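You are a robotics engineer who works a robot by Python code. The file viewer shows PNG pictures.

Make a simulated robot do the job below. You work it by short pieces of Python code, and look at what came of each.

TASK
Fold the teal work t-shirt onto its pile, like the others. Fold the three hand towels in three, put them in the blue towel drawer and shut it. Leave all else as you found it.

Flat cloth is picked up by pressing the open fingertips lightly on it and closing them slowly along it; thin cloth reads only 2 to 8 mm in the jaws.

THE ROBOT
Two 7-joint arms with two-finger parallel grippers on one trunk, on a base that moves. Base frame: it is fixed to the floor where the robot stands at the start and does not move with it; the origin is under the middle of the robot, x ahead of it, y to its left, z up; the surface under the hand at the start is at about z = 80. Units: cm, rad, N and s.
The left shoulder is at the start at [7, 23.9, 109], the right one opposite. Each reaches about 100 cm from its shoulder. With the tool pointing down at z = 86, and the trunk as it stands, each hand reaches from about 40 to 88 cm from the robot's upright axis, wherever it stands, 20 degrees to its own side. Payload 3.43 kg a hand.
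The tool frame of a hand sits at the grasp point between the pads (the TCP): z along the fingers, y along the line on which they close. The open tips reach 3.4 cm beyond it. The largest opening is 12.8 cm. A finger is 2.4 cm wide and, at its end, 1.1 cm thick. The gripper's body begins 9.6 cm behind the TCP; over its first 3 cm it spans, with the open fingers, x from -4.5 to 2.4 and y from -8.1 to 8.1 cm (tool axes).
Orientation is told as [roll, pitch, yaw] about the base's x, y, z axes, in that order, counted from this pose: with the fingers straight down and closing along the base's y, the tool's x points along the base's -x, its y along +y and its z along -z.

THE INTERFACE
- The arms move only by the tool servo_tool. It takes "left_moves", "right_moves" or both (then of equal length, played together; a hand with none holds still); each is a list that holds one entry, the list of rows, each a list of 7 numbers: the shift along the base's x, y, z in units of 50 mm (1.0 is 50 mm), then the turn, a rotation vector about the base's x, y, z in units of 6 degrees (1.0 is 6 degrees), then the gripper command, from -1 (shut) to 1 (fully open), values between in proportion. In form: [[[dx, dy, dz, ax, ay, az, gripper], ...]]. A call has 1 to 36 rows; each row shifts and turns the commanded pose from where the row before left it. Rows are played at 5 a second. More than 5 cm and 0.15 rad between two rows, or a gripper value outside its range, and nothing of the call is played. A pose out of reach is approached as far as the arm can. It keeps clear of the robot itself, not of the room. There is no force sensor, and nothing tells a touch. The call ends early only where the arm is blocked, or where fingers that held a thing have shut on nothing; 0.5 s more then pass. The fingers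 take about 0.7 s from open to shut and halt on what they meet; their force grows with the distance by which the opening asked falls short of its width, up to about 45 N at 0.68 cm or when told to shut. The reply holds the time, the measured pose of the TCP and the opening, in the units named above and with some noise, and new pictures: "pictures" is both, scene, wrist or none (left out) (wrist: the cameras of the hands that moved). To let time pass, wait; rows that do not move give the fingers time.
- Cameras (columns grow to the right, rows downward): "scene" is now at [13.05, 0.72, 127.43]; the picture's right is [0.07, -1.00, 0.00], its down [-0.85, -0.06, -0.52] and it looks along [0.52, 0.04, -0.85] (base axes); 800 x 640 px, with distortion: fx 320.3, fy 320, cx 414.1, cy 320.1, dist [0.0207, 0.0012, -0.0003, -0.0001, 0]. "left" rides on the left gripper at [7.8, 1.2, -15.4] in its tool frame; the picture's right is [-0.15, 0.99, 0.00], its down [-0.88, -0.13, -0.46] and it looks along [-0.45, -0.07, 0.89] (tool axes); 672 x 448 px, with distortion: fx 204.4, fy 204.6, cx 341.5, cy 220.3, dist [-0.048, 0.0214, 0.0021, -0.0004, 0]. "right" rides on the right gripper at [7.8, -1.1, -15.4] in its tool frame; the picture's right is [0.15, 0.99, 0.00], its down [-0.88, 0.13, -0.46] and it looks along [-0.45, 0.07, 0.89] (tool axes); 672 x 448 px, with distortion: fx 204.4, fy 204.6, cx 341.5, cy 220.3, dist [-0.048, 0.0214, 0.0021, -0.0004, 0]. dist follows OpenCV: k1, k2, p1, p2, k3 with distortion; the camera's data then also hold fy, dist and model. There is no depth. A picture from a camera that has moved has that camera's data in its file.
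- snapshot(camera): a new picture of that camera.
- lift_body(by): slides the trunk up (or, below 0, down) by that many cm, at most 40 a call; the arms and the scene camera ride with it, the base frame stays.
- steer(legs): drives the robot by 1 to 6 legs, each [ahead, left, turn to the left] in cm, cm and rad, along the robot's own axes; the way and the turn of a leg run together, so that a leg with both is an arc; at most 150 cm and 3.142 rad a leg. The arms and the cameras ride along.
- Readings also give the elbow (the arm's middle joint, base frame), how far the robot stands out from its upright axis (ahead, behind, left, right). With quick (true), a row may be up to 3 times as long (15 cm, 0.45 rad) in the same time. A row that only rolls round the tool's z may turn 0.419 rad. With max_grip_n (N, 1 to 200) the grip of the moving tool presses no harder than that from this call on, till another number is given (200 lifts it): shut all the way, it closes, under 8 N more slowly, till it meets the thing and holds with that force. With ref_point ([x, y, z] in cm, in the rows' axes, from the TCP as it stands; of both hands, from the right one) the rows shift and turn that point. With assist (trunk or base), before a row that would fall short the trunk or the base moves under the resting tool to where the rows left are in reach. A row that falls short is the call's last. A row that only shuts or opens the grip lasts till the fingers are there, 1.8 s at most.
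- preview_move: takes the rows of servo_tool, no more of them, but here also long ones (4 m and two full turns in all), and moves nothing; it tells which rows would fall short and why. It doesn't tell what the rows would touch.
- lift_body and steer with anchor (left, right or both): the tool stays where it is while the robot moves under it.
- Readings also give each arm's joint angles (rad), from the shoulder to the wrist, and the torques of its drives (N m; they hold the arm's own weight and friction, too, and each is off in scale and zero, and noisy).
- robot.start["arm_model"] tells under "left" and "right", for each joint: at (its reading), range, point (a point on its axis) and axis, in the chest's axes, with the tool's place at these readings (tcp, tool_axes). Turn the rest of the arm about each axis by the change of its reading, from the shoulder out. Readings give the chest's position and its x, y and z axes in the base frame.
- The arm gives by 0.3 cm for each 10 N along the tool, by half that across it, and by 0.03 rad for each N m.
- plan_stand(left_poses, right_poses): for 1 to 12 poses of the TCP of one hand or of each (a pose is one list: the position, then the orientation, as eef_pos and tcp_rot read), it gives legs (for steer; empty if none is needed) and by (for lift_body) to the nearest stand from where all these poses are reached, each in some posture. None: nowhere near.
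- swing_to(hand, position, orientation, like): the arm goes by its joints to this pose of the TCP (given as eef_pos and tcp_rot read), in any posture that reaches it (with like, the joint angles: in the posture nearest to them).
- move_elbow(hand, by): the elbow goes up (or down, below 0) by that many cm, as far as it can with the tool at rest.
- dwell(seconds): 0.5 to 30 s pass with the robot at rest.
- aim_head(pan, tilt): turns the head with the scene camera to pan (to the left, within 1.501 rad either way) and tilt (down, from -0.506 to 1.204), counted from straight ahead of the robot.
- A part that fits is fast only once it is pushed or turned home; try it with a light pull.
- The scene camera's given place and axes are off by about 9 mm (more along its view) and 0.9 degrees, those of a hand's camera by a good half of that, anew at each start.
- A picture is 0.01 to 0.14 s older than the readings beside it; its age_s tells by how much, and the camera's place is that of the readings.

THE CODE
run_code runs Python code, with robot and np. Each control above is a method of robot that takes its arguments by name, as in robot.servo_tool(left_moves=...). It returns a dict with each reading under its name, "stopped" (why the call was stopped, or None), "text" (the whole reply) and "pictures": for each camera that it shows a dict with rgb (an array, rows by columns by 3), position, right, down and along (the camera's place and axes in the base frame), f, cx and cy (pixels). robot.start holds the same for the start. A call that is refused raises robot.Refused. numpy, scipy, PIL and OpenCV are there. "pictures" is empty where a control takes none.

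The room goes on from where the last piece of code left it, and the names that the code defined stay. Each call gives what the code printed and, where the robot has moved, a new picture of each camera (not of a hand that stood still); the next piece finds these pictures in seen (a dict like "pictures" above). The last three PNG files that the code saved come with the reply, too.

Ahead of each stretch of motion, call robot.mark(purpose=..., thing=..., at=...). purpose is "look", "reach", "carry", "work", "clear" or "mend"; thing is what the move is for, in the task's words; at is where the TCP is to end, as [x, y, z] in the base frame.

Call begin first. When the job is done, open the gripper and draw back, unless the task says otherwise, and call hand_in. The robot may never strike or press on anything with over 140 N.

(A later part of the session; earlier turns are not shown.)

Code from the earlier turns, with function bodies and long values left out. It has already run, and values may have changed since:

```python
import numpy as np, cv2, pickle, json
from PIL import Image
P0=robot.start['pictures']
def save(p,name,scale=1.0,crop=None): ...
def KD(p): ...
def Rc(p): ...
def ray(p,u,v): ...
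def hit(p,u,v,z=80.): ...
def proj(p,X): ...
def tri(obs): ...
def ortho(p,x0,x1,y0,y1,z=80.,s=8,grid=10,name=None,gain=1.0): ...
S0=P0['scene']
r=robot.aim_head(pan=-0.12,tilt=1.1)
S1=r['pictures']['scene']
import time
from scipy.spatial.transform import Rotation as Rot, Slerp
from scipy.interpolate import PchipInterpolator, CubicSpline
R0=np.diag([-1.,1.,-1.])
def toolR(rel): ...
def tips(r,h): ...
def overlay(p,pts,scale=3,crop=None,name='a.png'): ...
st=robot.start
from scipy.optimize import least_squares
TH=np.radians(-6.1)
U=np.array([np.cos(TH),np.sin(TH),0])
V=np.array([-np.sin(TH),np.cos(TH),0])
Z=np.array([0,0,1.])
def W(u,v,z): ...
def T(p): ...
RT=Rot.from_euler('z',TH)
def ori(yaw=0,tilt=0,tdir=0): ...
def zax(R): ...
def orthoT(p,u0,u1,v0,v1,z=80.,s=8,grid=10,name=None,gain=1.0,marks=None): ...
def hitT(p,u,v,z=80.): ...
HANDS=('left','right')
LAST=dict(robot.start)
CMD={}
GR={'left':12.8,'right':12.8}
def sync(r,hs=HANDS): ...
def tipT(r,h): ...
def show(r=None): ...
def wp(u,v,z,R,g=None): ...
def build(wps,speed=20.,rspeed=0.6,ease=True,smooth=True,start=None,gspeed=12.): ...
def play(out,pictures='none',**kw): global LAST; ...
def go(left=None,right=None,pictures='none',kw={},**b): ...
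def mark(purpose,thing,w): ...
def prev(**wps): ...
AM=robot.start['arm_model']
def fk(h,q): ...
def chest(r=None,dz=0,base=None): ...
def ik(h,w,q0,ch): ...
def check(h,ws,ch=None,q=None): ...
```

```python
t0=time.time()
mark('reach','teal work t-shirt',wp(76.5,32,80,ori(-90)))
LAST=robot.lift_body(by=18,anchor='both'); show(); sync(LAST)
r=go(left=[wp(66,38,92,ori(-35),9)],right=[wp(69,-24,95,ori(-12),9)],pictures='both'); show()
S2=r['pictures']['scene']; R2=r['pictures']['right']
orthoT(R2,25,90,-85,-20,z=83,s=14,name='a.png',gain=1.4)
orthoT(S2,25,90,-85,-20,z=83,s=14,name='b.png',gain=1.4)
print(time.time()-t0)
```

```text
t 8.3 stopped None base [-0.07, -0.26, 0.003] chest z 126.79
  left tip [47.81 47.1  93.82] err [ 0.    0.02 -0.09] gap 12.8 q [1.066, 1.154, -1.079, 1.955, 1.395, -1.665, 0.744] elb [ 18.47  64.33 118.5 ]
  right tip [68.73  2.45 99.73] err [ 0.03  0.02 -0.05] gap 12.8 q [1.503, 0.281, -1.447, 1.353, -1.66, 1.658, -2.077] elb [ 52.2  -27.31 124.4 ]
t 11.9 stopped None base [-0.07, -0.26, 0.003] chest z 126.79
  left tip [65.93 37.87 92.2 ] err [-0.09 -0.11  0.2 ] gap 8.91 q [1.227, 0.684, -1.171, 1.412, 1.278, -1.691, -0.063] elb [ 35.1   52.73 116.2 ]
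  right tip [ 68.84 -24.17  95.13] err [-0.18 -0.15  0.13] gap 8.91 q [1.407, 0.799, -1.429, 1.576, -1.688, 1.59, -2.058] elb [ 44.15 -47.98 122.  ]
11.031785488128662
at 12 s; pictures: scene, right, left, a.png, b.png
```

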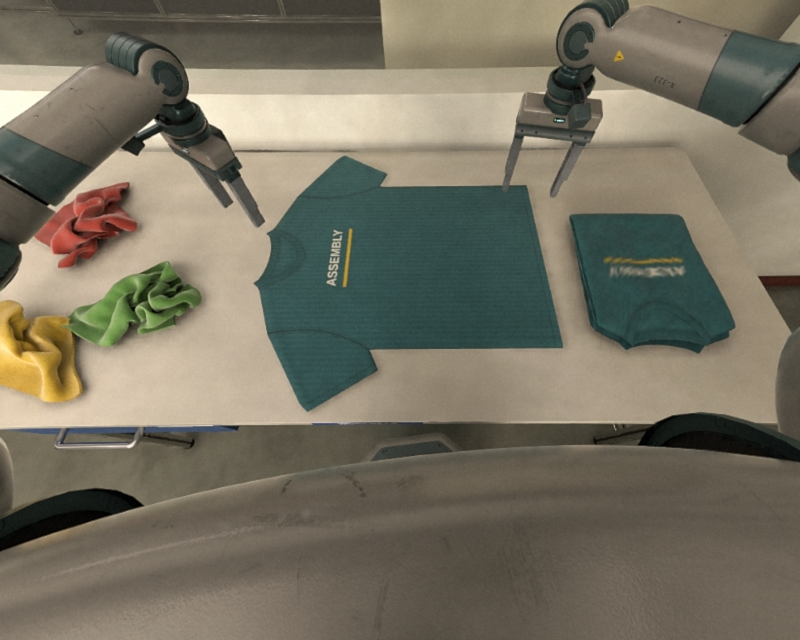

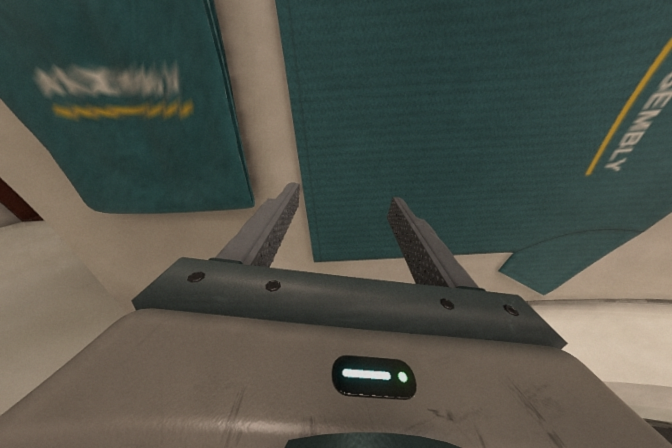

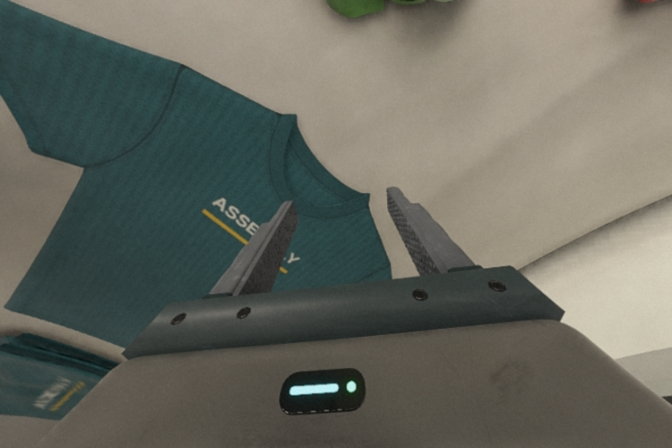

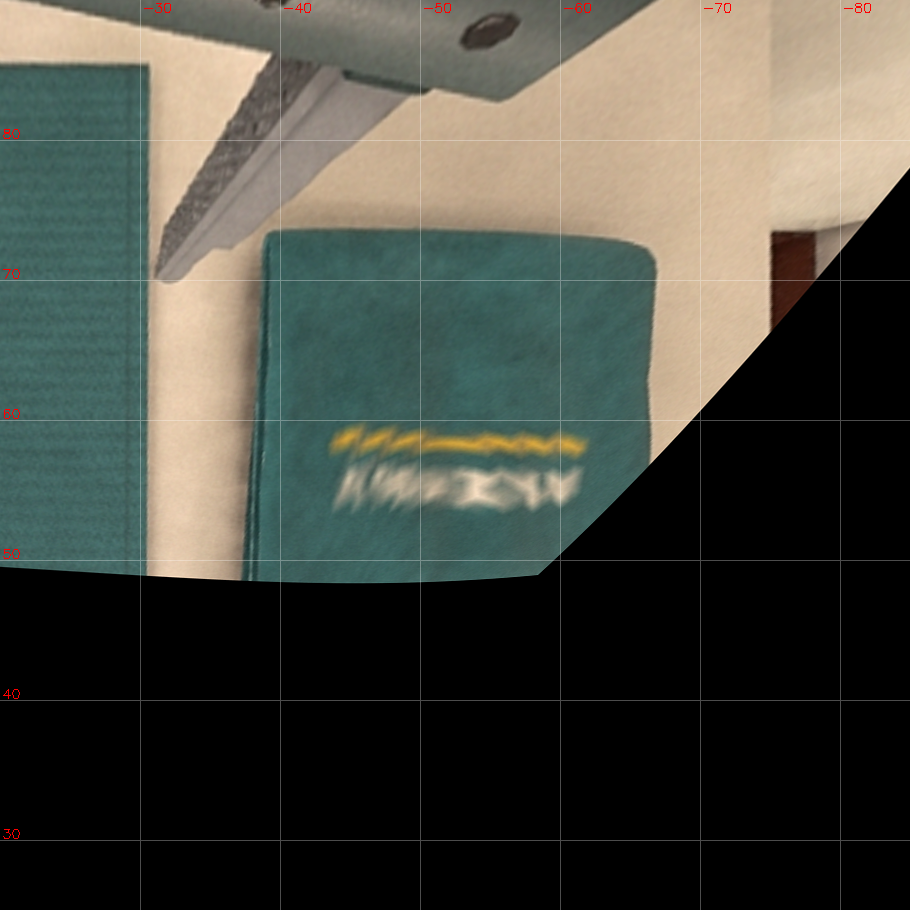

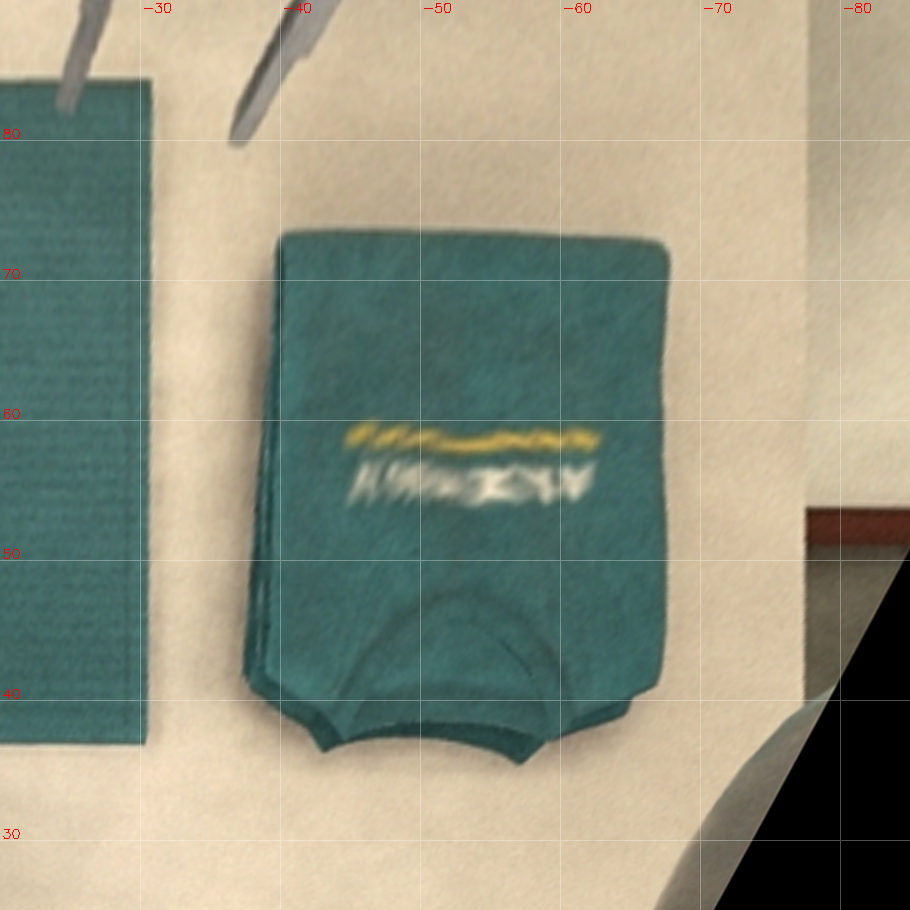

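```python
L2=r['pictures']['left']
print(hitT(R2,314,261),hitT(L2,296,114.5),hitT(L2,369,194),hitT(L2,4,308))
def jac(h,r):
    q=np.array(r[h+'_joint angles']); c,C=chest(r); p,_,_=fk(h,q)
    return np.stack([C@(fk(h,q+1e-4*np.eye(7)[i])[0]-p)/1e-4/100 for i in range(7)],1)
def dF(h,r,r0):
    J=jac(h,r); dt=np.array(r[h+'_joint torques'])-np.array(r0[h+'_joint torques'])
    return T(np.linalg.lstsq(J.T,-dt,rcond=None)[0])
mark('reach','teal work t-shirt',wp(77,31.8,80,ori(-90)))
r=go(left=[wp(76,32.5,85,ori(-85),6.2),wp(77,31.8,80.9,ori(-90),6)],right=[wp(76,-29.5,85,ori(-85),6.2),wp(77,-30.2,80.9,ori(-90),6)],speed=[20,10]); show()
F0=r
for z in (80.5,80.25,80.0):
    r=go(left=[wp(77,31.8,z,ori(-90))],right=[wp(77,-30.2,z,ori(-90))])
    print(z,[(tipT(r,h),dF(h,r,F0)) for h in HANDS])
```

```text
[ 87.6  -31.17  80.  ] [55.77 39.02 80.  ] [71.38 38.82 80.  ] [ 38.   -32.86  80.  ]
t 15.5 stopped None base [-0.07, -0.26, 0.003] chest z 127.05
  left tip [76.96 31.63 81.11] err [-0.06 -0.16  0.21] gap 6.09 q [1.239, 0.271, -1.286, 0.656, 1.225, -1.424, -1.316] elb [ 43.39  37.22 114.3 ]
  right tip [ 76.82 -30.42  81.02] err [-0.19 -0.19  0.12] gap 6.09 q [1.218, 0.658, -1.401, 1.042, -1.791, 1.388, -1.084] elb [ 45.73 -42.98 115.2 ]
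80.5 [(array([76.86, 31.6 , 80.69]), array([-0.33,  0.08, -0.07])), (array([ 76.82, -30.41,  80.59]), array([-0.47, -0.19, -0.98]))]
80.25 [(array([76.9 , 31.67, 80.41]), array([-0.69, -0.15, -0.55])), (array([ 76.82, -30.42,  80.35]), array([-0.23,  0.61, -0.19]))]
80.0 [(array([76.92, 31.68, 80.27]), array([-0.93,  0.29,  2.34])), (array([ 76.82, -30.39,  80.29]), array([1.96, 1.58, 2.36]))]
at 20 s; pictures: scene, right, left
```

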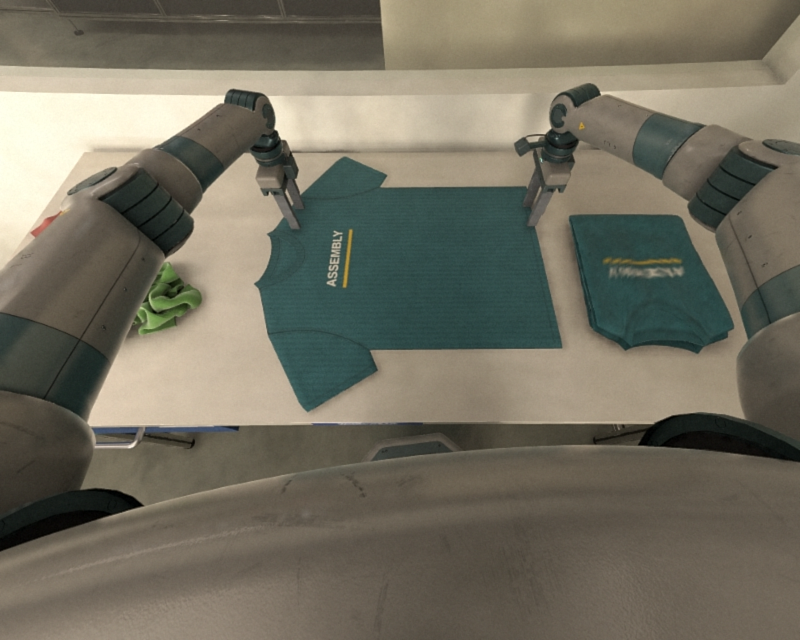

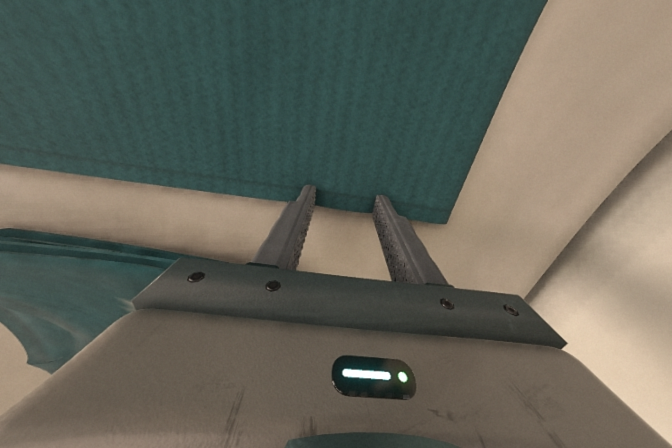

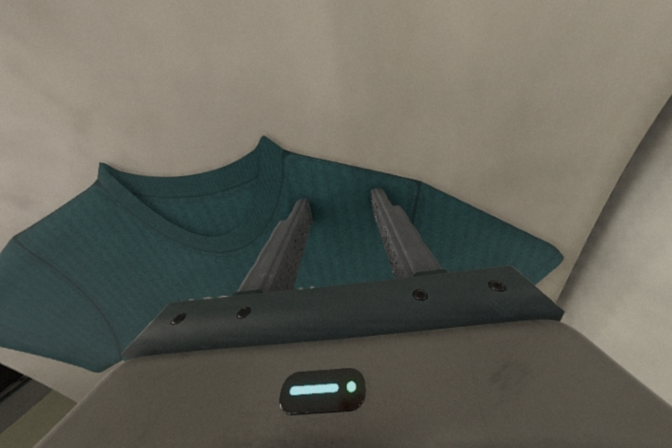

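```python
def grip(hs,to,dur,hold=0,dz=0.,**kw):
    """close/open in place over dur seconds"""
    n=max(1,int(round(dur/0.2))); out={}
    for h in hs:
        p,R=CMD[h]; gg=np.r_[np.linspace(GR[h],to,n+1),[to]*hold]; m=len(gg)-1
        pp=np.tile(p,(m+1,1)); pp[1:,2]+=dz
        out[h]=dict(rows=np.c_[np.diff(pp,axis=0)/5,np.zeros((m,3)),gg[1:]/6.4-1],p=pp,R=Rot.concatenate([R]*(m+1)),g=gg)
    return play(out,**kw)
r=grip(HANDS,0,1.8,hold=1,dz=-0.12); show(); print([dF(h,r,F0) for h in HANDS])
mark('work','teal work t-shirt',wp(88,32,134,ori(-90,45)))
r=go(left=[wp(77,32,86,ori(-90,4))],right=[wp(77,-30.4,86,ori(-90,4))],speed=10); show()
```

```text
t 28.2 stopped None base [-0.07, -0.26, 0.003] chest z 127.05
  left tip [76.9  31.61 80.27] err [-0.11 -0.17  0.39] gap 0.37 q [1.232, 0.25, -1.281, 0.609, 1.222, -1.414, -1.339] elb [ 43.59  36.34 114.  ]
  right tip [ 76.85 -30.36  80.27] err [-0.17 -0.14  0.39] gap 0.79 q [1.208, 0.651, -1.401, 1.03, -1.794, 1.37, -1.089] elb [ 45.71 -42.79 114.8 ]
[array([-0.66, -0.13,  2.51]), array([1.02, 1.1 , 5.46])]
t 30.0 stopped None base [-0.07, -0.26, 0.003] chest z 127.0
  left tip [76.81 31.74 86.19] err [-0.2  -0.22  0.19] gap 0.37 q [1.279, 0.384, -1.306, 0.913, 1.241, -1.456, -1.178] elb [ 42.19  41.82 116.1 ]
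  right tip [ 76.82 -30.59  86.11] err [-0.2  -0.16  0.11] gap 0.79 q [1.265, 0.742, -1.388, 1.22, -1.813, 1.408, -0.99] elb [ 44.54 -46.03 117.5 ]
at 30 s; pictures: scene, right, left
```

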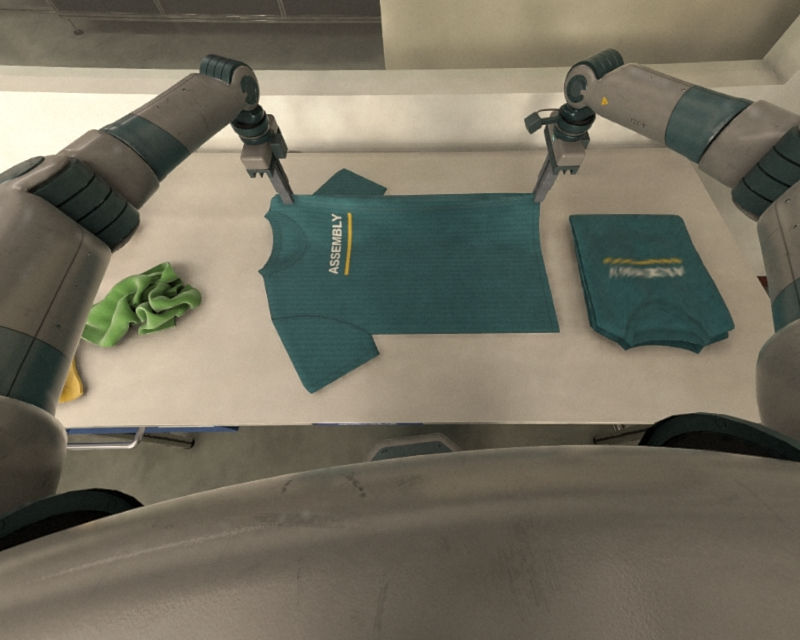

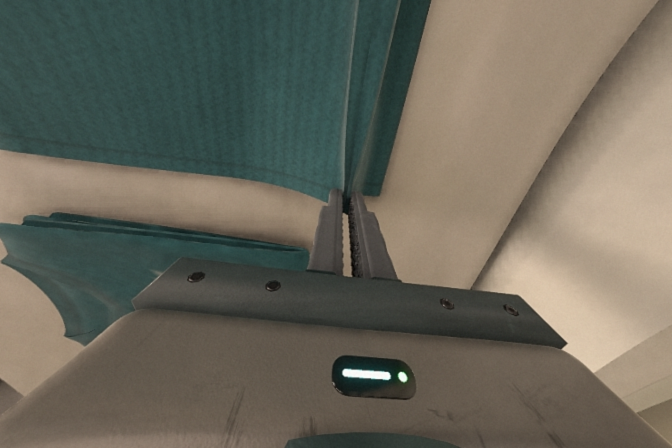

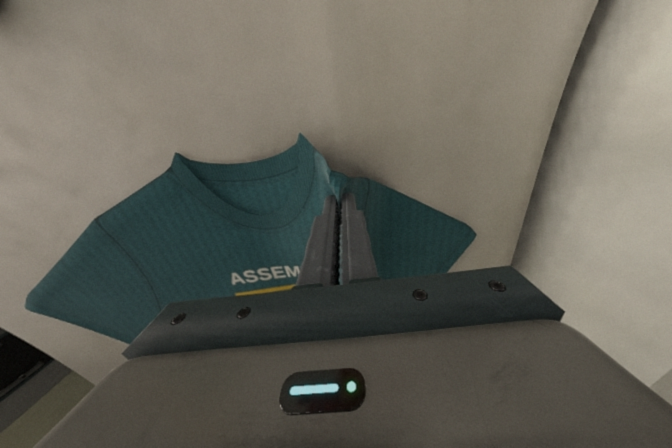

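```python
path=[(78.5,105,15),(83,122,30),(87,133.5,40)]
r=go(left=[wp(u,32.1,z,ori(-90,t)) for u,z,t in path],right=[wp(u,-30.5,z,ori(-90,t)) for u,z,t in path],speed=18); show()
r=robot.aim_head(pan=-0.11,tilt=0.75); LAST=r
```

```text
t 34.2 stopped None base [-0.07, -0.26, 0.003] chest z 127.09
  left tip [ 86.85  31.89 133.71] err [-0.18 -0.18  0.21] gap 0.37 q [1.792, 0.412, -1.133, 1.007, 1.147, -1.484, -1.15] elb [ 41.76  43.08 137.4 ]
  right tip [ 86.92 -30.72 133.64] err [-0.1  -0.21  0.14] gap 0.77 q [1.834, 0.738, -1.23, 1.264, -1.948, 1.541, -1.009] elb [ 44.44 -46.04 136.99]
at 36 s; pictures: scene, right, left
```

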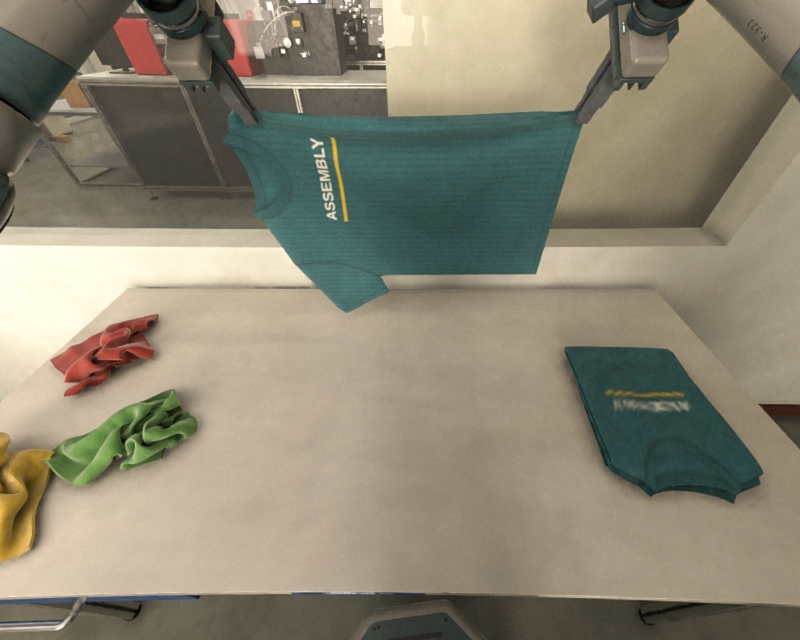

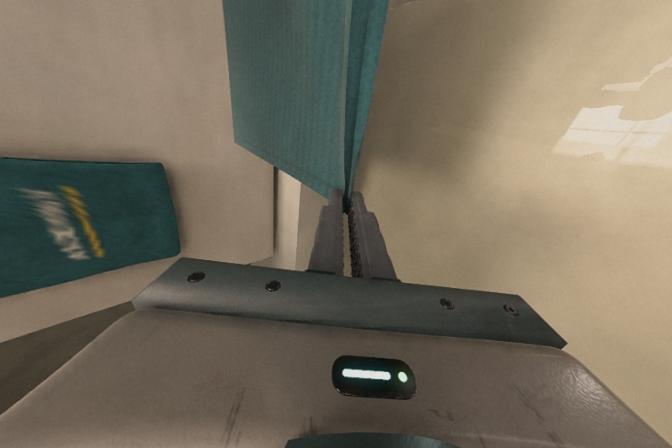

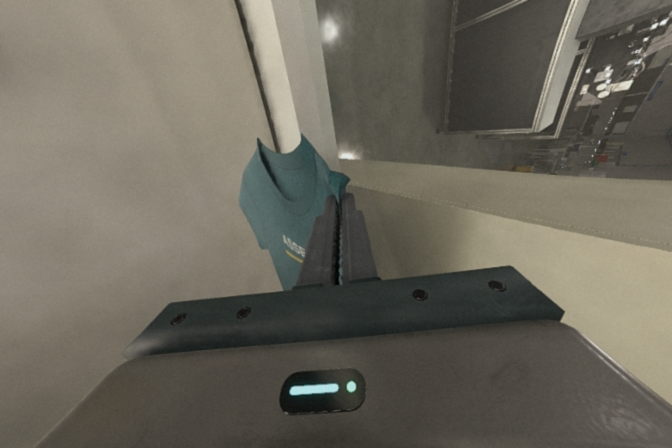

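```python
def hitU(p,px,py,u):
    o,d=ray(p,px,py); return T(o+d*(u-o@U)/(d@U))
S=seen['scene']
for uv in((346,311),(388,291),(537,273),(383,275)): print(hitU(S,*uv,87))
path=[(83,129,37),(72,117.5,28),(60,104,18),(48,90.5,8),(40,82,3)]
prev(left=[wp(u,32.1,z,ori(-90,t)) for u,z,t in path],right=[wp(u,-30.5,z,ori(-90,t)) for u,z,t in path])
for h,v in(('left',32),('right',-30.5)): check(h,[wp(u,v,z,ori(-90,t)) for u,z,t in path])
```

```text
[87.   20.81 83.71]
[87.    7.77 91.3 ]
[ 87.   -32.94  97.37]
[87.    8.82 96.82]
every row is in reach
left [ 83.  32. 129.] err 0.0 [ 1.72  0.5  -1.14  1.21  1.16 -1.53 -1.04] elbow [ 41.  46. 134.]
left [ 72.   32.  117.5] err 0.0 [ 1.56  0.7  -1.17  1.65  1.24 -1.63 -0.8 ] elbow [ 36.  53. 128.]
left [ 60.  32. 104.] err 0.0 [ 1.37  0.86 -1.23  1.99  1.27 -1.62 -0.61] elbow [ 31.  58. 122.]
left [48.  32.  90.5] err 0.0 [ 1.15  0.97 -1.34  2.19  1.19 -1.54 -0.49] elbow [ 26.  60. 117.]
left [40. 32. 82.] err 0.0 [ 0.98  1.02 -1.43  2.26  1.05 -1.46 -0.43] elbow [ 22.  61. 113.]
right [ 83.  -30.5 129. ] err 0.0 [ 1.77  0.81 -1.24  1.44 -1.92  1.57 -0.9 ] elbow [ 43. -49. 134.]
right [ 72.  -30.5 117.5] err 0.0 [ 1.64  1.   -1.27  1.84 -1.83  1.61 -0.68] elbow [ 39. -55. 130.]
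right [ 60.  -30.5 104. ] err 0.0 [ 1.46  1.16 -1.36  2.16 -1.82  1.55 -0.48] elbow [ 34. -59. 126.]
right [ 48.  -30.5  90.5] err 0.0 [ 1.23  1.24 -1.5   2.35 -1.96  1.42 -0.33] elbow [ 30. -61. 122.]
right [ 40.  -30.5  82. ] err 0.0 [ 1.04  1.25 -1.62  2.4  -2.16  1.32 -0.23] elbow [ 28. -61. 118.]
at 36 s; pictures: scene
```

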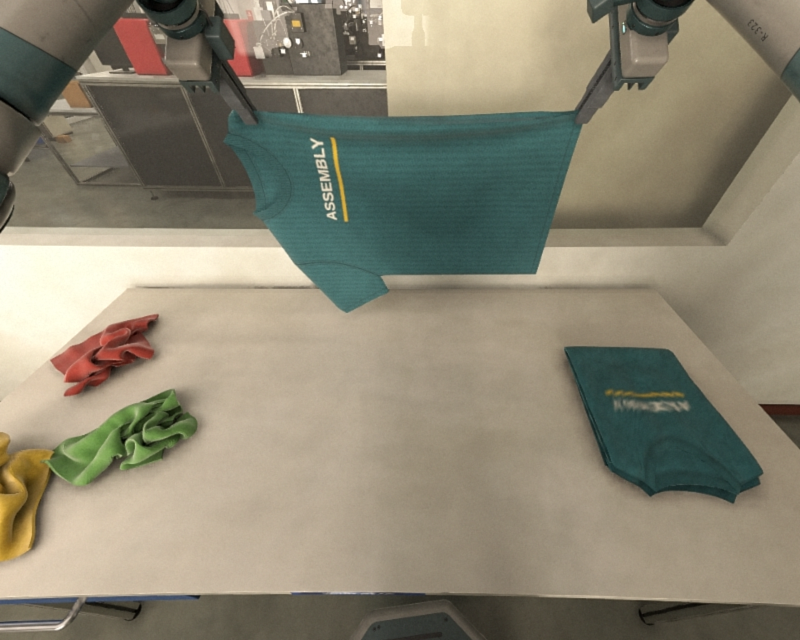

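```python
path=[(84,129.8,37),(72.5,118.5,28),(60,105.5,18),(48,92.5,8),(41,84.5,3),(37.8,81.4,0)]
mark('work','teal work t-shirt',wp(37.8,32.1,81.4,ori(-90)))
r=go(left=[wp(u,32.1,z,ori(-90,t)) for u,z,t in path],right=[wp(u,-30.5,z,ori(-90,t)) for u,z,t in path],speed=14); show()
r=robot.aim_head(pan=-0.11,tilt=1.05); LAST=r
orthoT(r['pictures']['scene'],20,100,-50,55,s=10,name='a.png',gain=1.3)
```

```text
t 43.2 stopped None base [-0.07, -0.26, 0.003] chest z 127.08
  left tip [37.73 31.92 81.61] err [-0.1  -0.15  0.21] gap 0.37 q [0.934, 1.023, -1.401, 2.29, 1.075, -1.496, -0.419] elb [ 21.1   61.39 112.6 ]
  right tip [ 37.68 -30.67  81.57] err [-0.15 -0.14  0.17] gap 0.7 q [0.974, 1.267, -1.578, 2.424, -2.145, 1.342, -0.234] elb [ 26.87 -61.29 118.1 ]
at 44 s; pictures: scene, right, left, a.png
```

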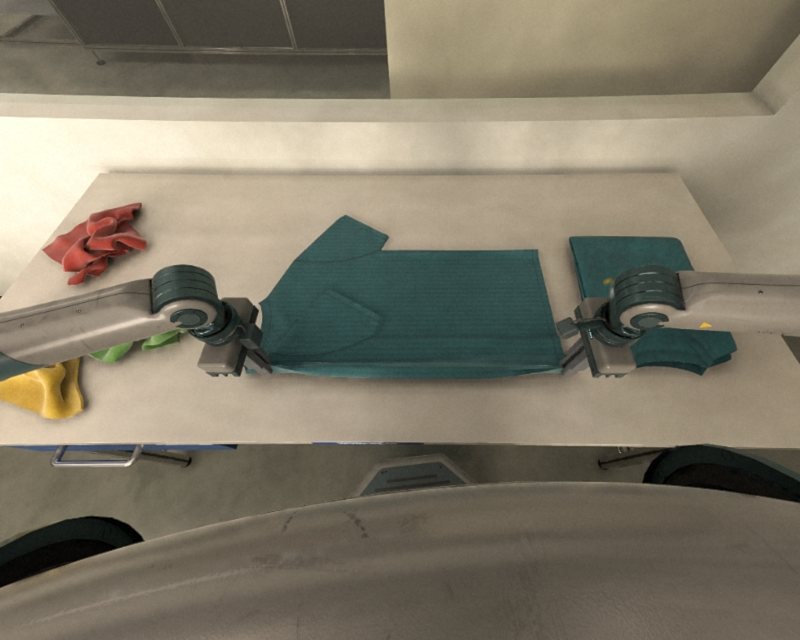

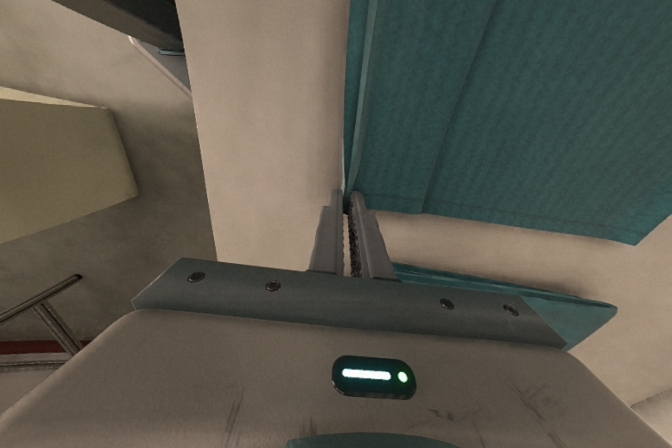

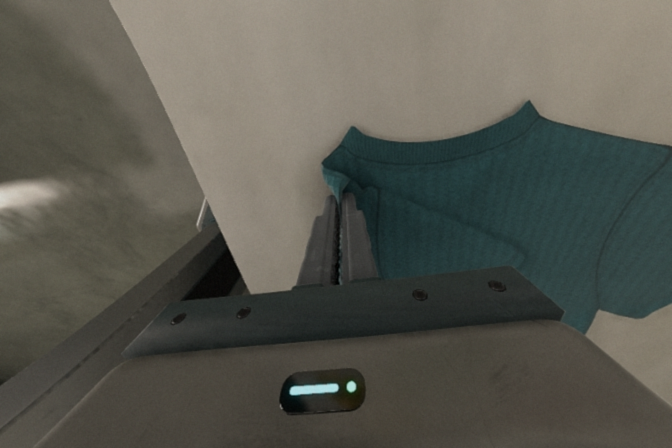

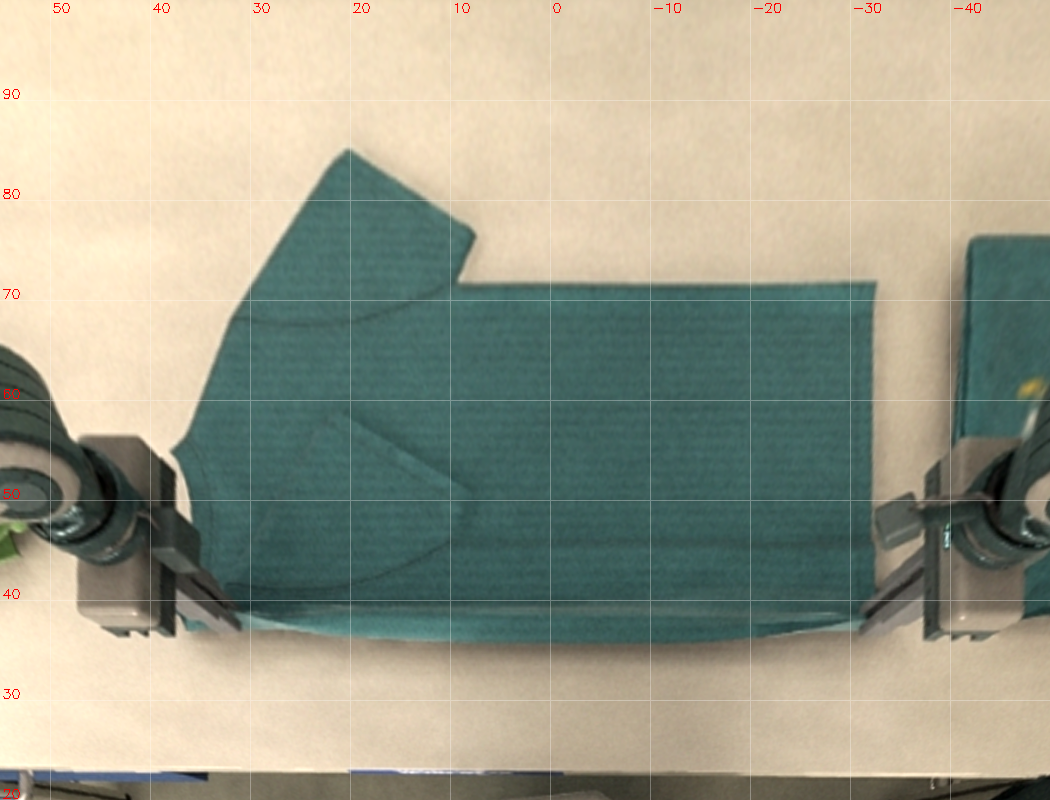

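```python
mark('clear','teal work t-shirt',wp(35.5,32.1,85,ori(-90)))
r=go(left=[wp(37,32.1,80.9,ori(-90))],right=[wp(37,-30.5,80.9,ori(-90))],speed=5)
r=go(left=[wp(35.8,32.1,81.0,ori(-90),3.5),wp(35.3,32.1,85.5,ori(-90,-3),4.5)],right=[wp(35.8,-30.5,81.0,ori(-90),3.5),wp(35.3,-30.5,85.5,ori(-90,-3),4.5)],speed=7,gspeed=6)
mark('reach','teal work t-shirt',wp(80.3,20.3,80,ori(-90)))
r=go(left=[wp(45,30,89,ori(-90)),wp(74,21.5,88,ori(-90)),wp(80.3,20.5,84,ori(-90))],right=[wp(43,-30.3,89,ori(-90)),wp(64,-30,88,ori(-90)),wp(68.1,-29.8,84,ori(-90))],speed=22,pictures='both'); show()
orthoT(r['pictures']['scene'],20,100,-50,55,s=10,name='a.png',gain=1.3)
orthoT(r['pictures']['left'],25,95,0,45,s=12,name='b.png',gain=1.5,grid=5)
orthoT(r['pictures']['right'],25,95,-45,0,s=12,name='c.png',gain=1.5,grid=5)
```

```text
t 51.9 stopped None base [-0.07, -0.26, 0.003] chest z 127.02
  left tip [80.18 20.3  84.33] err [-0.15 -0.17  0.33] gap 4.38 q [1.36, -0.099, -1.442, 0.133, 1.396, -1.374, -1.442] elb [ 46.47  21.56 118.6 ]
  right tip [ 67.99 -30.09  84.06] err [-0.16 -0.27  0.06] gap 4.51 q [1.23, 0.869, -1.454, 1.52, -1.791, 1.41, -0.806] elb [ 41.1  -50.52 117.3 ]
at 52 s; pictures: scene, right, left, a.png, b.png, c.png
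```

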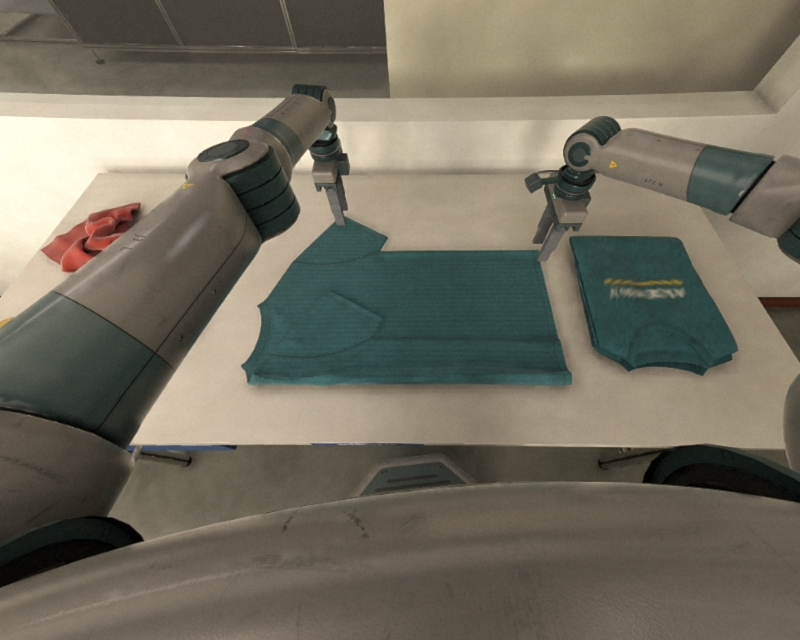

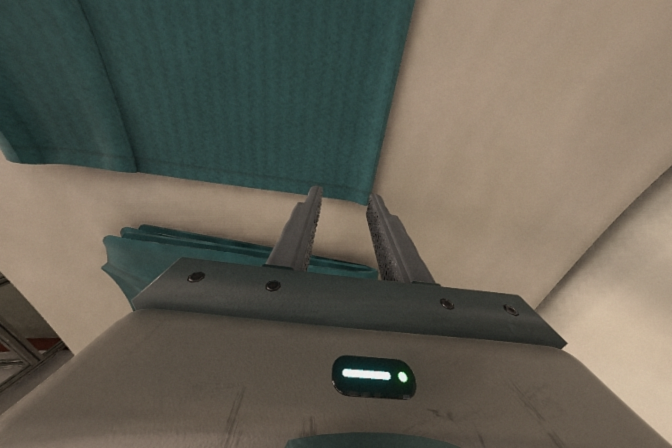

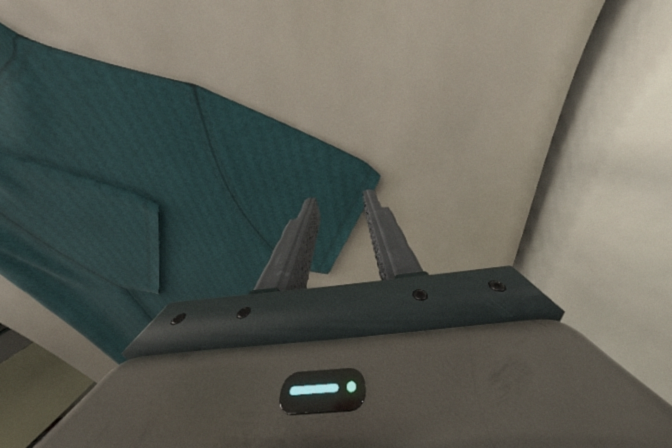

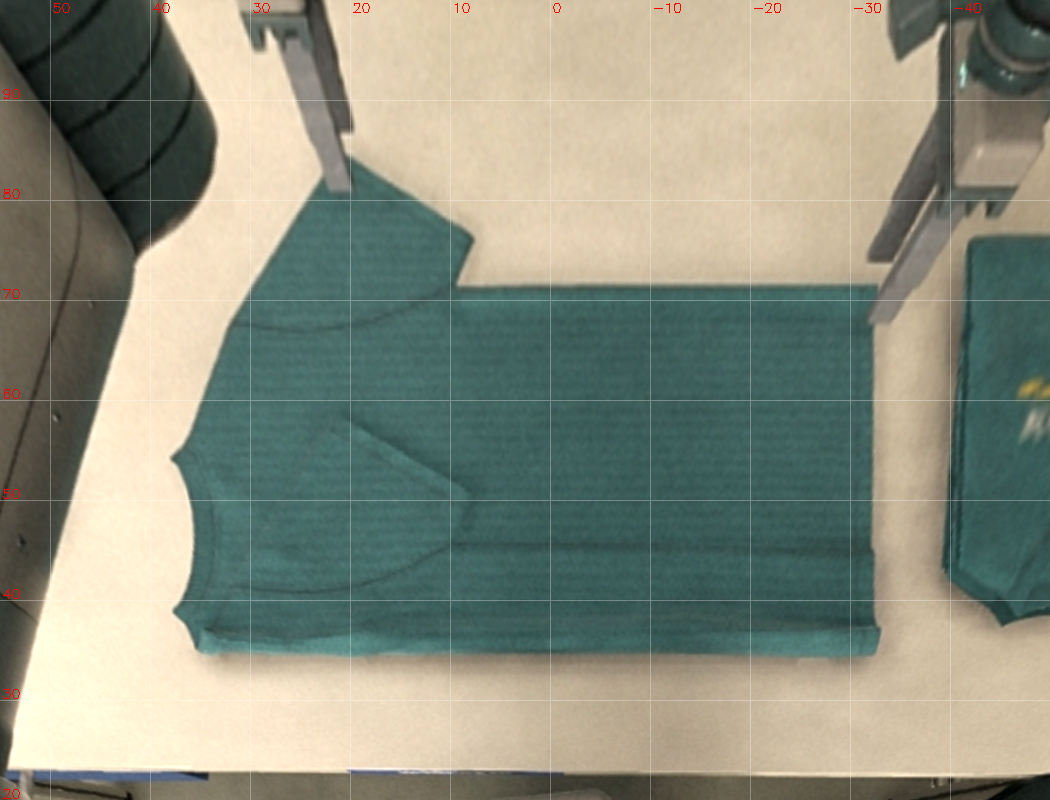

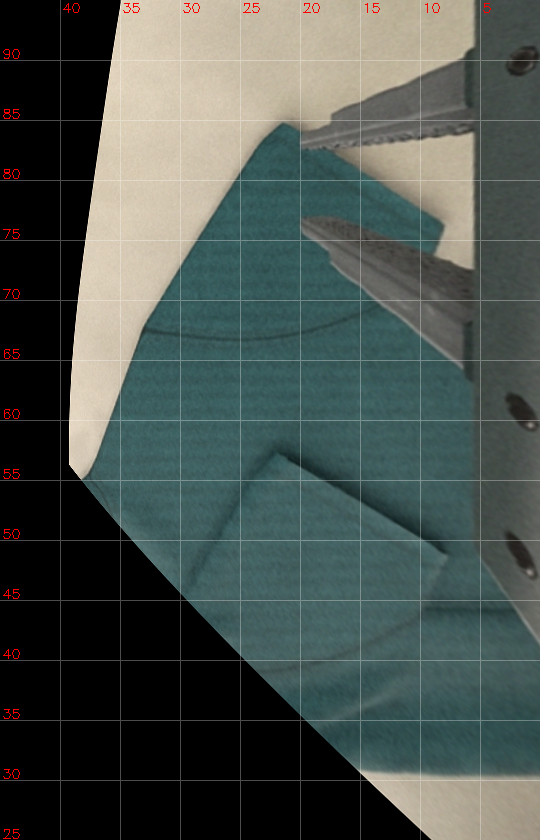

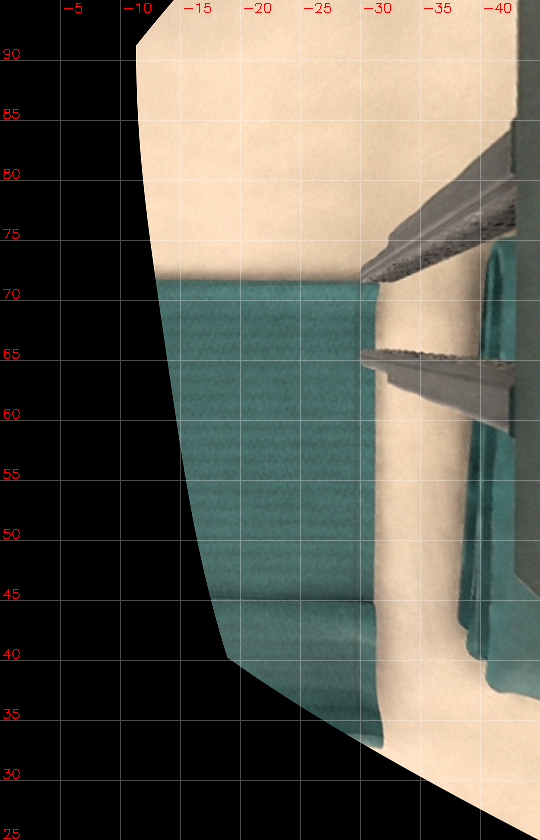

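```python
def arc(u0,uf,n=6,hf=0.8,z0=80.3,z1=81.6,extra=0):
    r_=u0-uf; out=[]
    for a in np.linspace(0,np.pi,n+1)[1:]:
        out.append((uf+r_*np.cos(a)+extra*(a/np.pi), z0+(z1-z0)*a/np.pi+abs(r_)*hf*np.sin(a)))
    return out
for dz in(0,-4):
    check('left',[wp(79.3,21.3,79.9,ori(-90)),wp(61,21,95,ori(-90)),wp(44,21.3,82,ori(-90))],chest(dz=dz),q=np.array([1.239, 0.271, -1.286, 0.656, 1.225, -1.424, -1.316]))
prev(left=[wp(79.3,21.3,79.9,ori(-90))],right=[wp(68,-29.3,79.9,ori(-90))])
```

```text
left [79.3 21.3 79.9] err 0.5 [ 1.29 -0.07 -1.4   0.17  1.34 -1.32 -1.43] elbow [ 46.  23. 116.]
left [61. 21. 95.] err 15.7 [ 1.47 -0.15 -1.39  0.03  1.38 -1.79 -1.49] elbow [ 47.  19. 123.]
left [44.  21.3 82. ] err 26.3 [ 1.17 -0.15 -1.44  0.03  1.37 -1.72 -1.48] elbow [ 44.  19. 111.]
left [79.3 21.3 79.9] err 0.0 [ 1.31  0.01 -1.29  0.35  1.22 -1.42 -1.34] elbow [ 46.  26. 113.]
left [61. 21. 95.] err 0.0 [ 1.34  0.52 -1.25  1.67  1.39 -1.79 -0.58] elbow [ 40.  47. 115.]
left [44.  21.3 82. ] err 0.0 [ 1.04  0.71 -1.34  2.18  1.17 -1.68 -0.27] elbow [ 32.  53. 106.]
every row is in reach
at 52 s; pictures: scene
```

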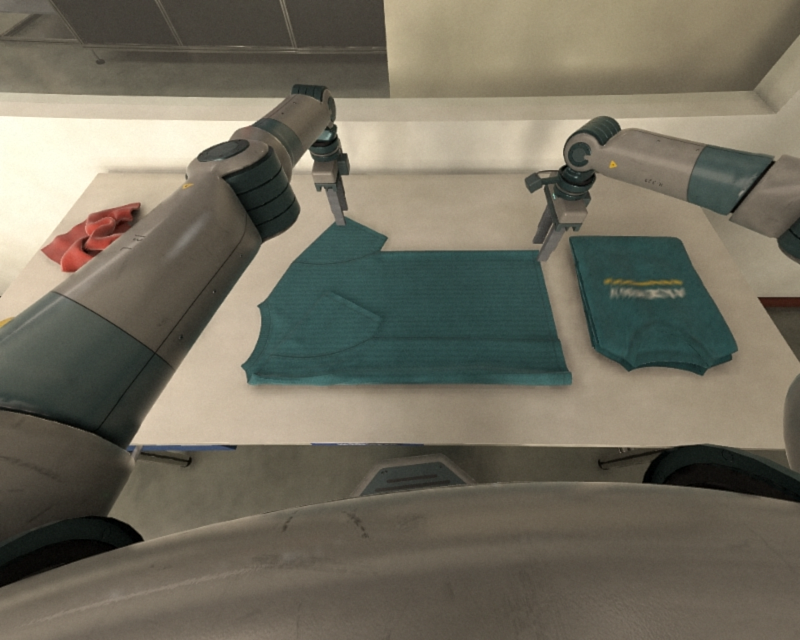

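```python
def pinch(hs,dur=1.4,dz=-0.1,to=0.,**kw):
    n=int(round(dur/0.2)); out={}
    for h in hs:
        p,R=CMD[h]; gg=np.r_[np.linspace(GR[h],to,n+1),to]; m=len(gg)-1
        pp=np.tile(p,(m+1,1)); pp[:,2]+=np.r_[np.linspace(0,dz,n+1),dz]
        out[h]=dict(rows=np.c_[np.diff(pp,axis=0)/5,np.zeros((m,3)),gg[1:]/6.4-1],p=pp,R=Rot.concatenate([R]*(m+1)),g=gg)
    return play(out,**kw)
LAST=robot.lift_body(by=-4.5,anchor='both'); show()
r=go(left=[wp(79.6,21.4,81.5,ori(-90)),wp(79.6,21.4,79.95,ori(-90))],right=[wp(68.1,-29.2,81.5,ori(-90)),wp(68.1,-29.2,79.95,ori(-90))],speed=[8,4]); show()
r=pinch(HANDS); show()
aL=arc(77.3,61.3,6,0.75); aR=arc(65.9,61.3,6,0.9)
mark('work','teal work t-shirt',wp(45.3,21.4,82,ori(-90)))
r=go(left=[wp(aL[0][0]+1,21.4,aL[0][1],ori(-90))],right=[wp(aR[0][0]+1,-29.2,aR[0][1]+1,ori(-90))],speed=10); show()
```

```text
t 52.9 stopped None base [-0.07, -0.26, 0.003] chest z 125.36
  left tip [80.2  20.29 84.36] err [-0.12 -0.18  0.36] gap 4.38 q [1.389, -0.157, -1.363, 0.002, 1.339, -1.386, -1.515] elb [ 46.53  19.15 118.5 ]
  right tip [ 67.97 -30.05  84.12] err [-0.17 -0.22  0.12] gap 4.51 q [1.262, 0.88, -1.461, 1.539, -1.772, 1.431, -0.798] elb [ 41.13 -50.82 116.7 ]
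t 54.8 stopped None base [-0.07, -0.26, 0.003] chest z 125.37
  left tip [79.5  21.26 80.31] err [-0.11 -0.12  0.36] gap 4.38 q [1.325, -0.099, -1.356, 0.105, 1.311, -1.347, -1.47] elb [ 46.17  21.53 115.8 ]
  right tip [ 67.98 -29.41  80.25] err [-0.15 -0.19  0.3 ] gap 4.51 q [1.208, 0.846, -1.473, 1.494, -1.805, 1.374, -0.803] elb [ 41.42 -49.78 114.8 ]
t 64.6 stopped None base [-0.07, -0.26, 0.003] chest z 125.04
  left tip [79.49 21.26 80.29] err [-0.11 -0.13  0.44] gap 0.22 q [1.318, -0.045, -1.354, 0.236, 1.292, -1.374, -1.396] elb [ 46.23  23.85 115.  ]
  right tip [ 68.02 -29.41  80.25] err [-0.11 -0.19  0.4 ] gap 0.68 q [1.213, 0.846, -1.471, 1.494, -1.801, 1.381, -0.81] elb [ 41.52 -49.77 114.6 ]
t 67.0 stopped None base [-0.07, -0.26, 0.003] chest z 125.03
  left tip [75.69 21.34 87.02] err [-0.46 -0.02  0.5 ] gap 0.22 q [1.328, 0.241, -1.335, 0.915, 1.276, -1.56, -1.028] elb [ 44.72  36.06 115.6 ]
  right tip [ 66.19 -29.29  83.71] err [-0.11 -0.08  0.12] gap 0.33 q [1.248, 0.897, -1.456, 1.607, -1.78, 1.438, -0.754] elb [ 40.59 -51.38 116.1 ]
at 67 s; pictures: scene, right, left
```

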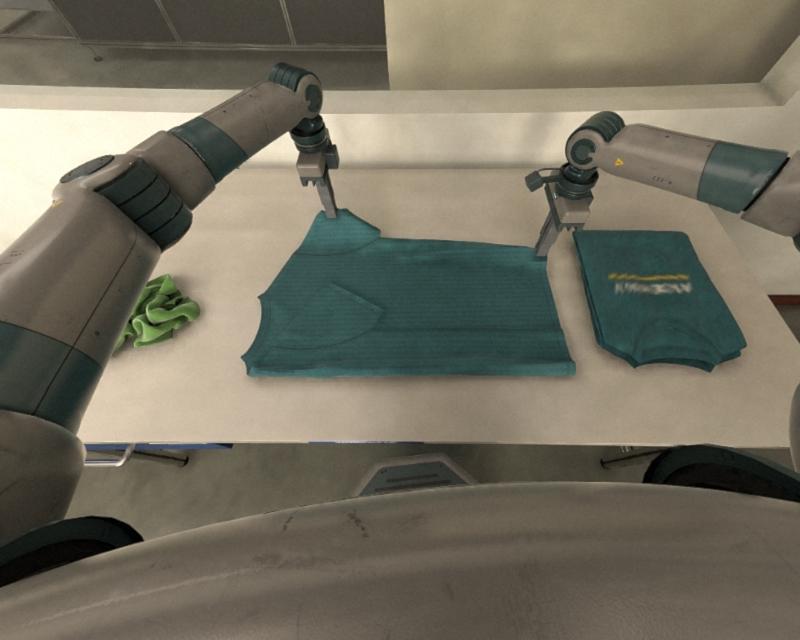

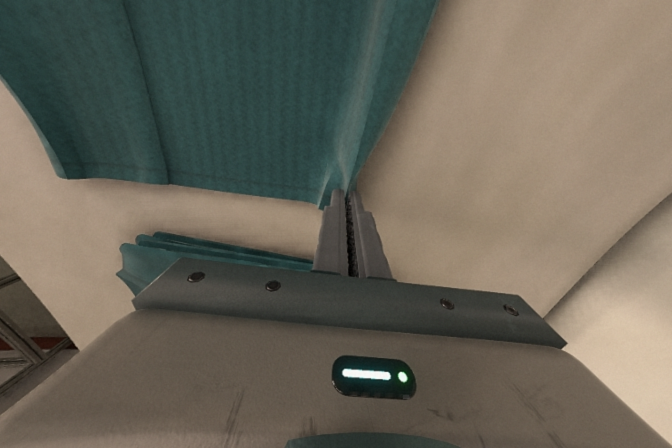

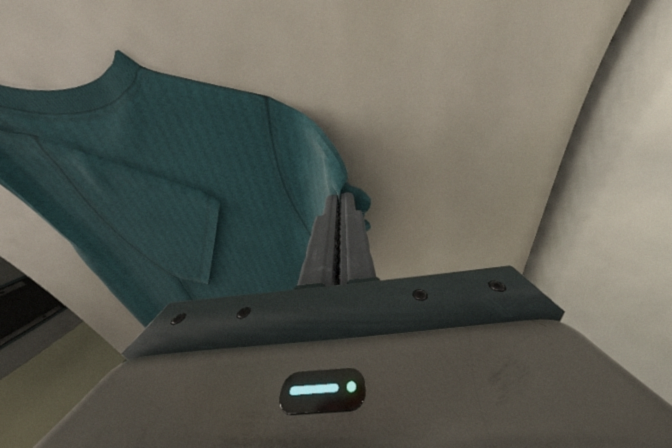

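```python
orthoT(seen['scene'],20,100,-50,55,s=10,name='a.png',gain=1.3,grid=5)
orthoT(seen['right'],25,95,-45,0,s=12,name='c.png',gain=1.5,grid=5)
```

```text
at 67 s; pictures: a.png, c.png
```

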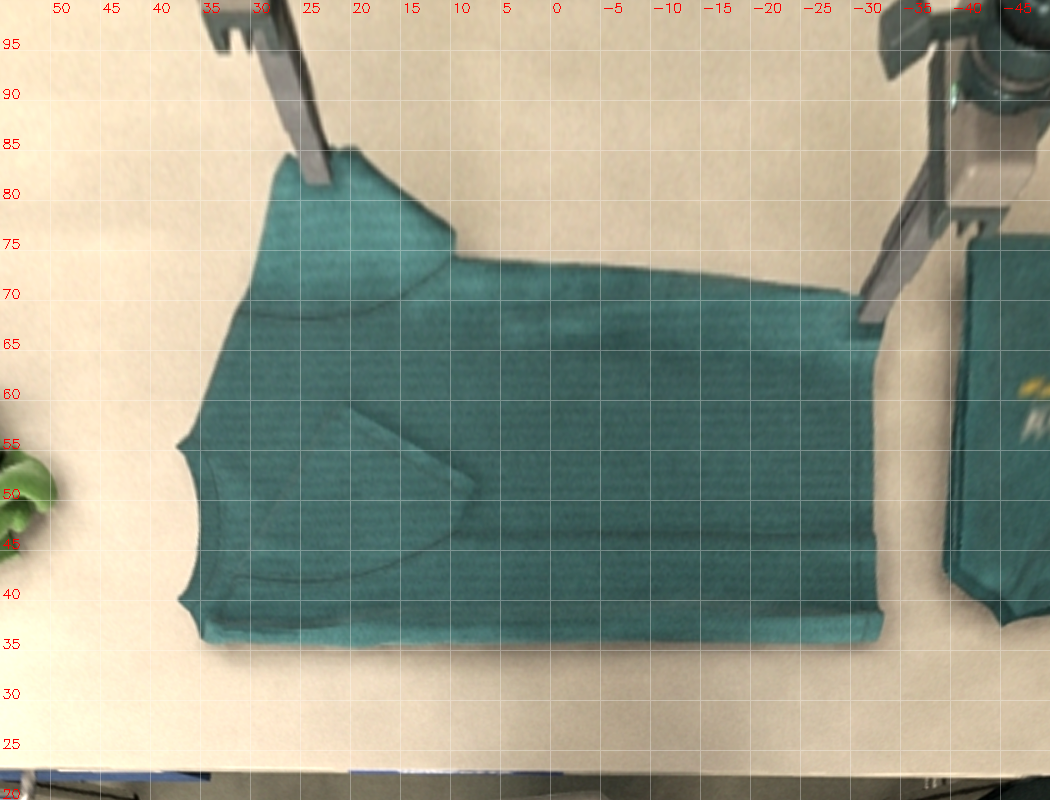

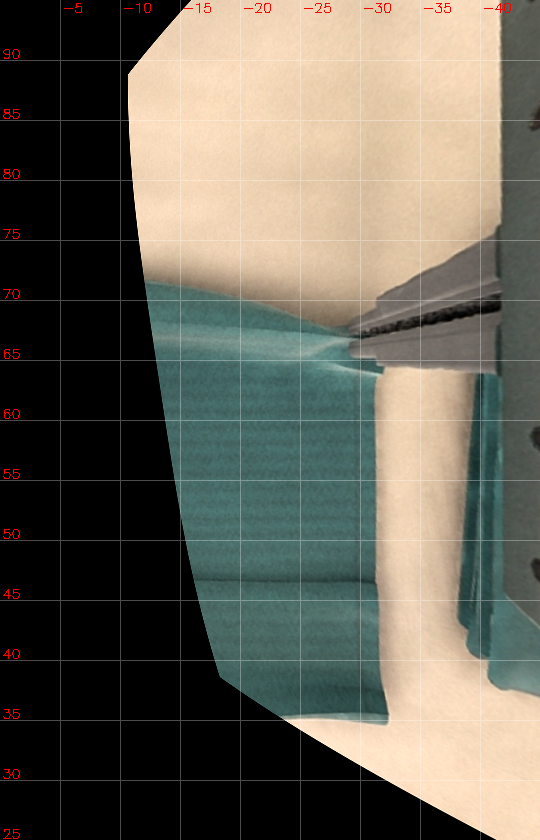

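```python
mark('work','teal work t-shirt',wp(46,21.4,82.3,ori(-90,15)))
r=go(left=[wp(69.5,21.4,92.5,ori(-90)),wp(61,21.4,94,ori(-90,5)),wp(52.5,21.4,90.5,ori(-90,10)),wp(47.8,21.4,85.5,ori(-90,15)),wp(46.2,21.4,82.3,ori(-90,15))],
     right=[wp(64.3,-29.2,85.3,ori(-90)),wp(61.5,-29.2,85.7,ori(-90,5)),wp(58.8,-29.2,84.8,ori(-90,10)),wp(57.2,-29.2,83.3,ori(-90,15)),wp(56.5,-29.2,82.1,ori(-90,15))],speed=13,pictures='both'); show()
orthoT(r['pictures']['scene'],20,80,-50,55,z=81,s=10,name='a.png',gain=1.3,grid=5)
orthoT(r['pictures']['right'],25,75,-45,0,z=81,s=12,name='c.png',gain=1.5,grid=5)
```

```text
t 71.8 stopped None base [-0.07, -0.26, 0.003] chest z 125.27
  left tip [45.72 21.34 82.8 ] err [-0.47 -0.    0.51] gap 0.22 q [1.023, 0.749, -1.45, 2.309, 0.843, -1.595, -0.176] elb [ 30.31  54.23 108.1 ]
  right tip [ 56.38 -29.29  82.24] err [-0.13 -0.06  0.14] gap 0.33 q [1.115, 1.121, -1.513, 2.135, -2.183, 1.283, -0.36] elb [ 32.84 -57.94 116.  ]
at 72 s; pictures: scene, right, left, a.png, c.png
```

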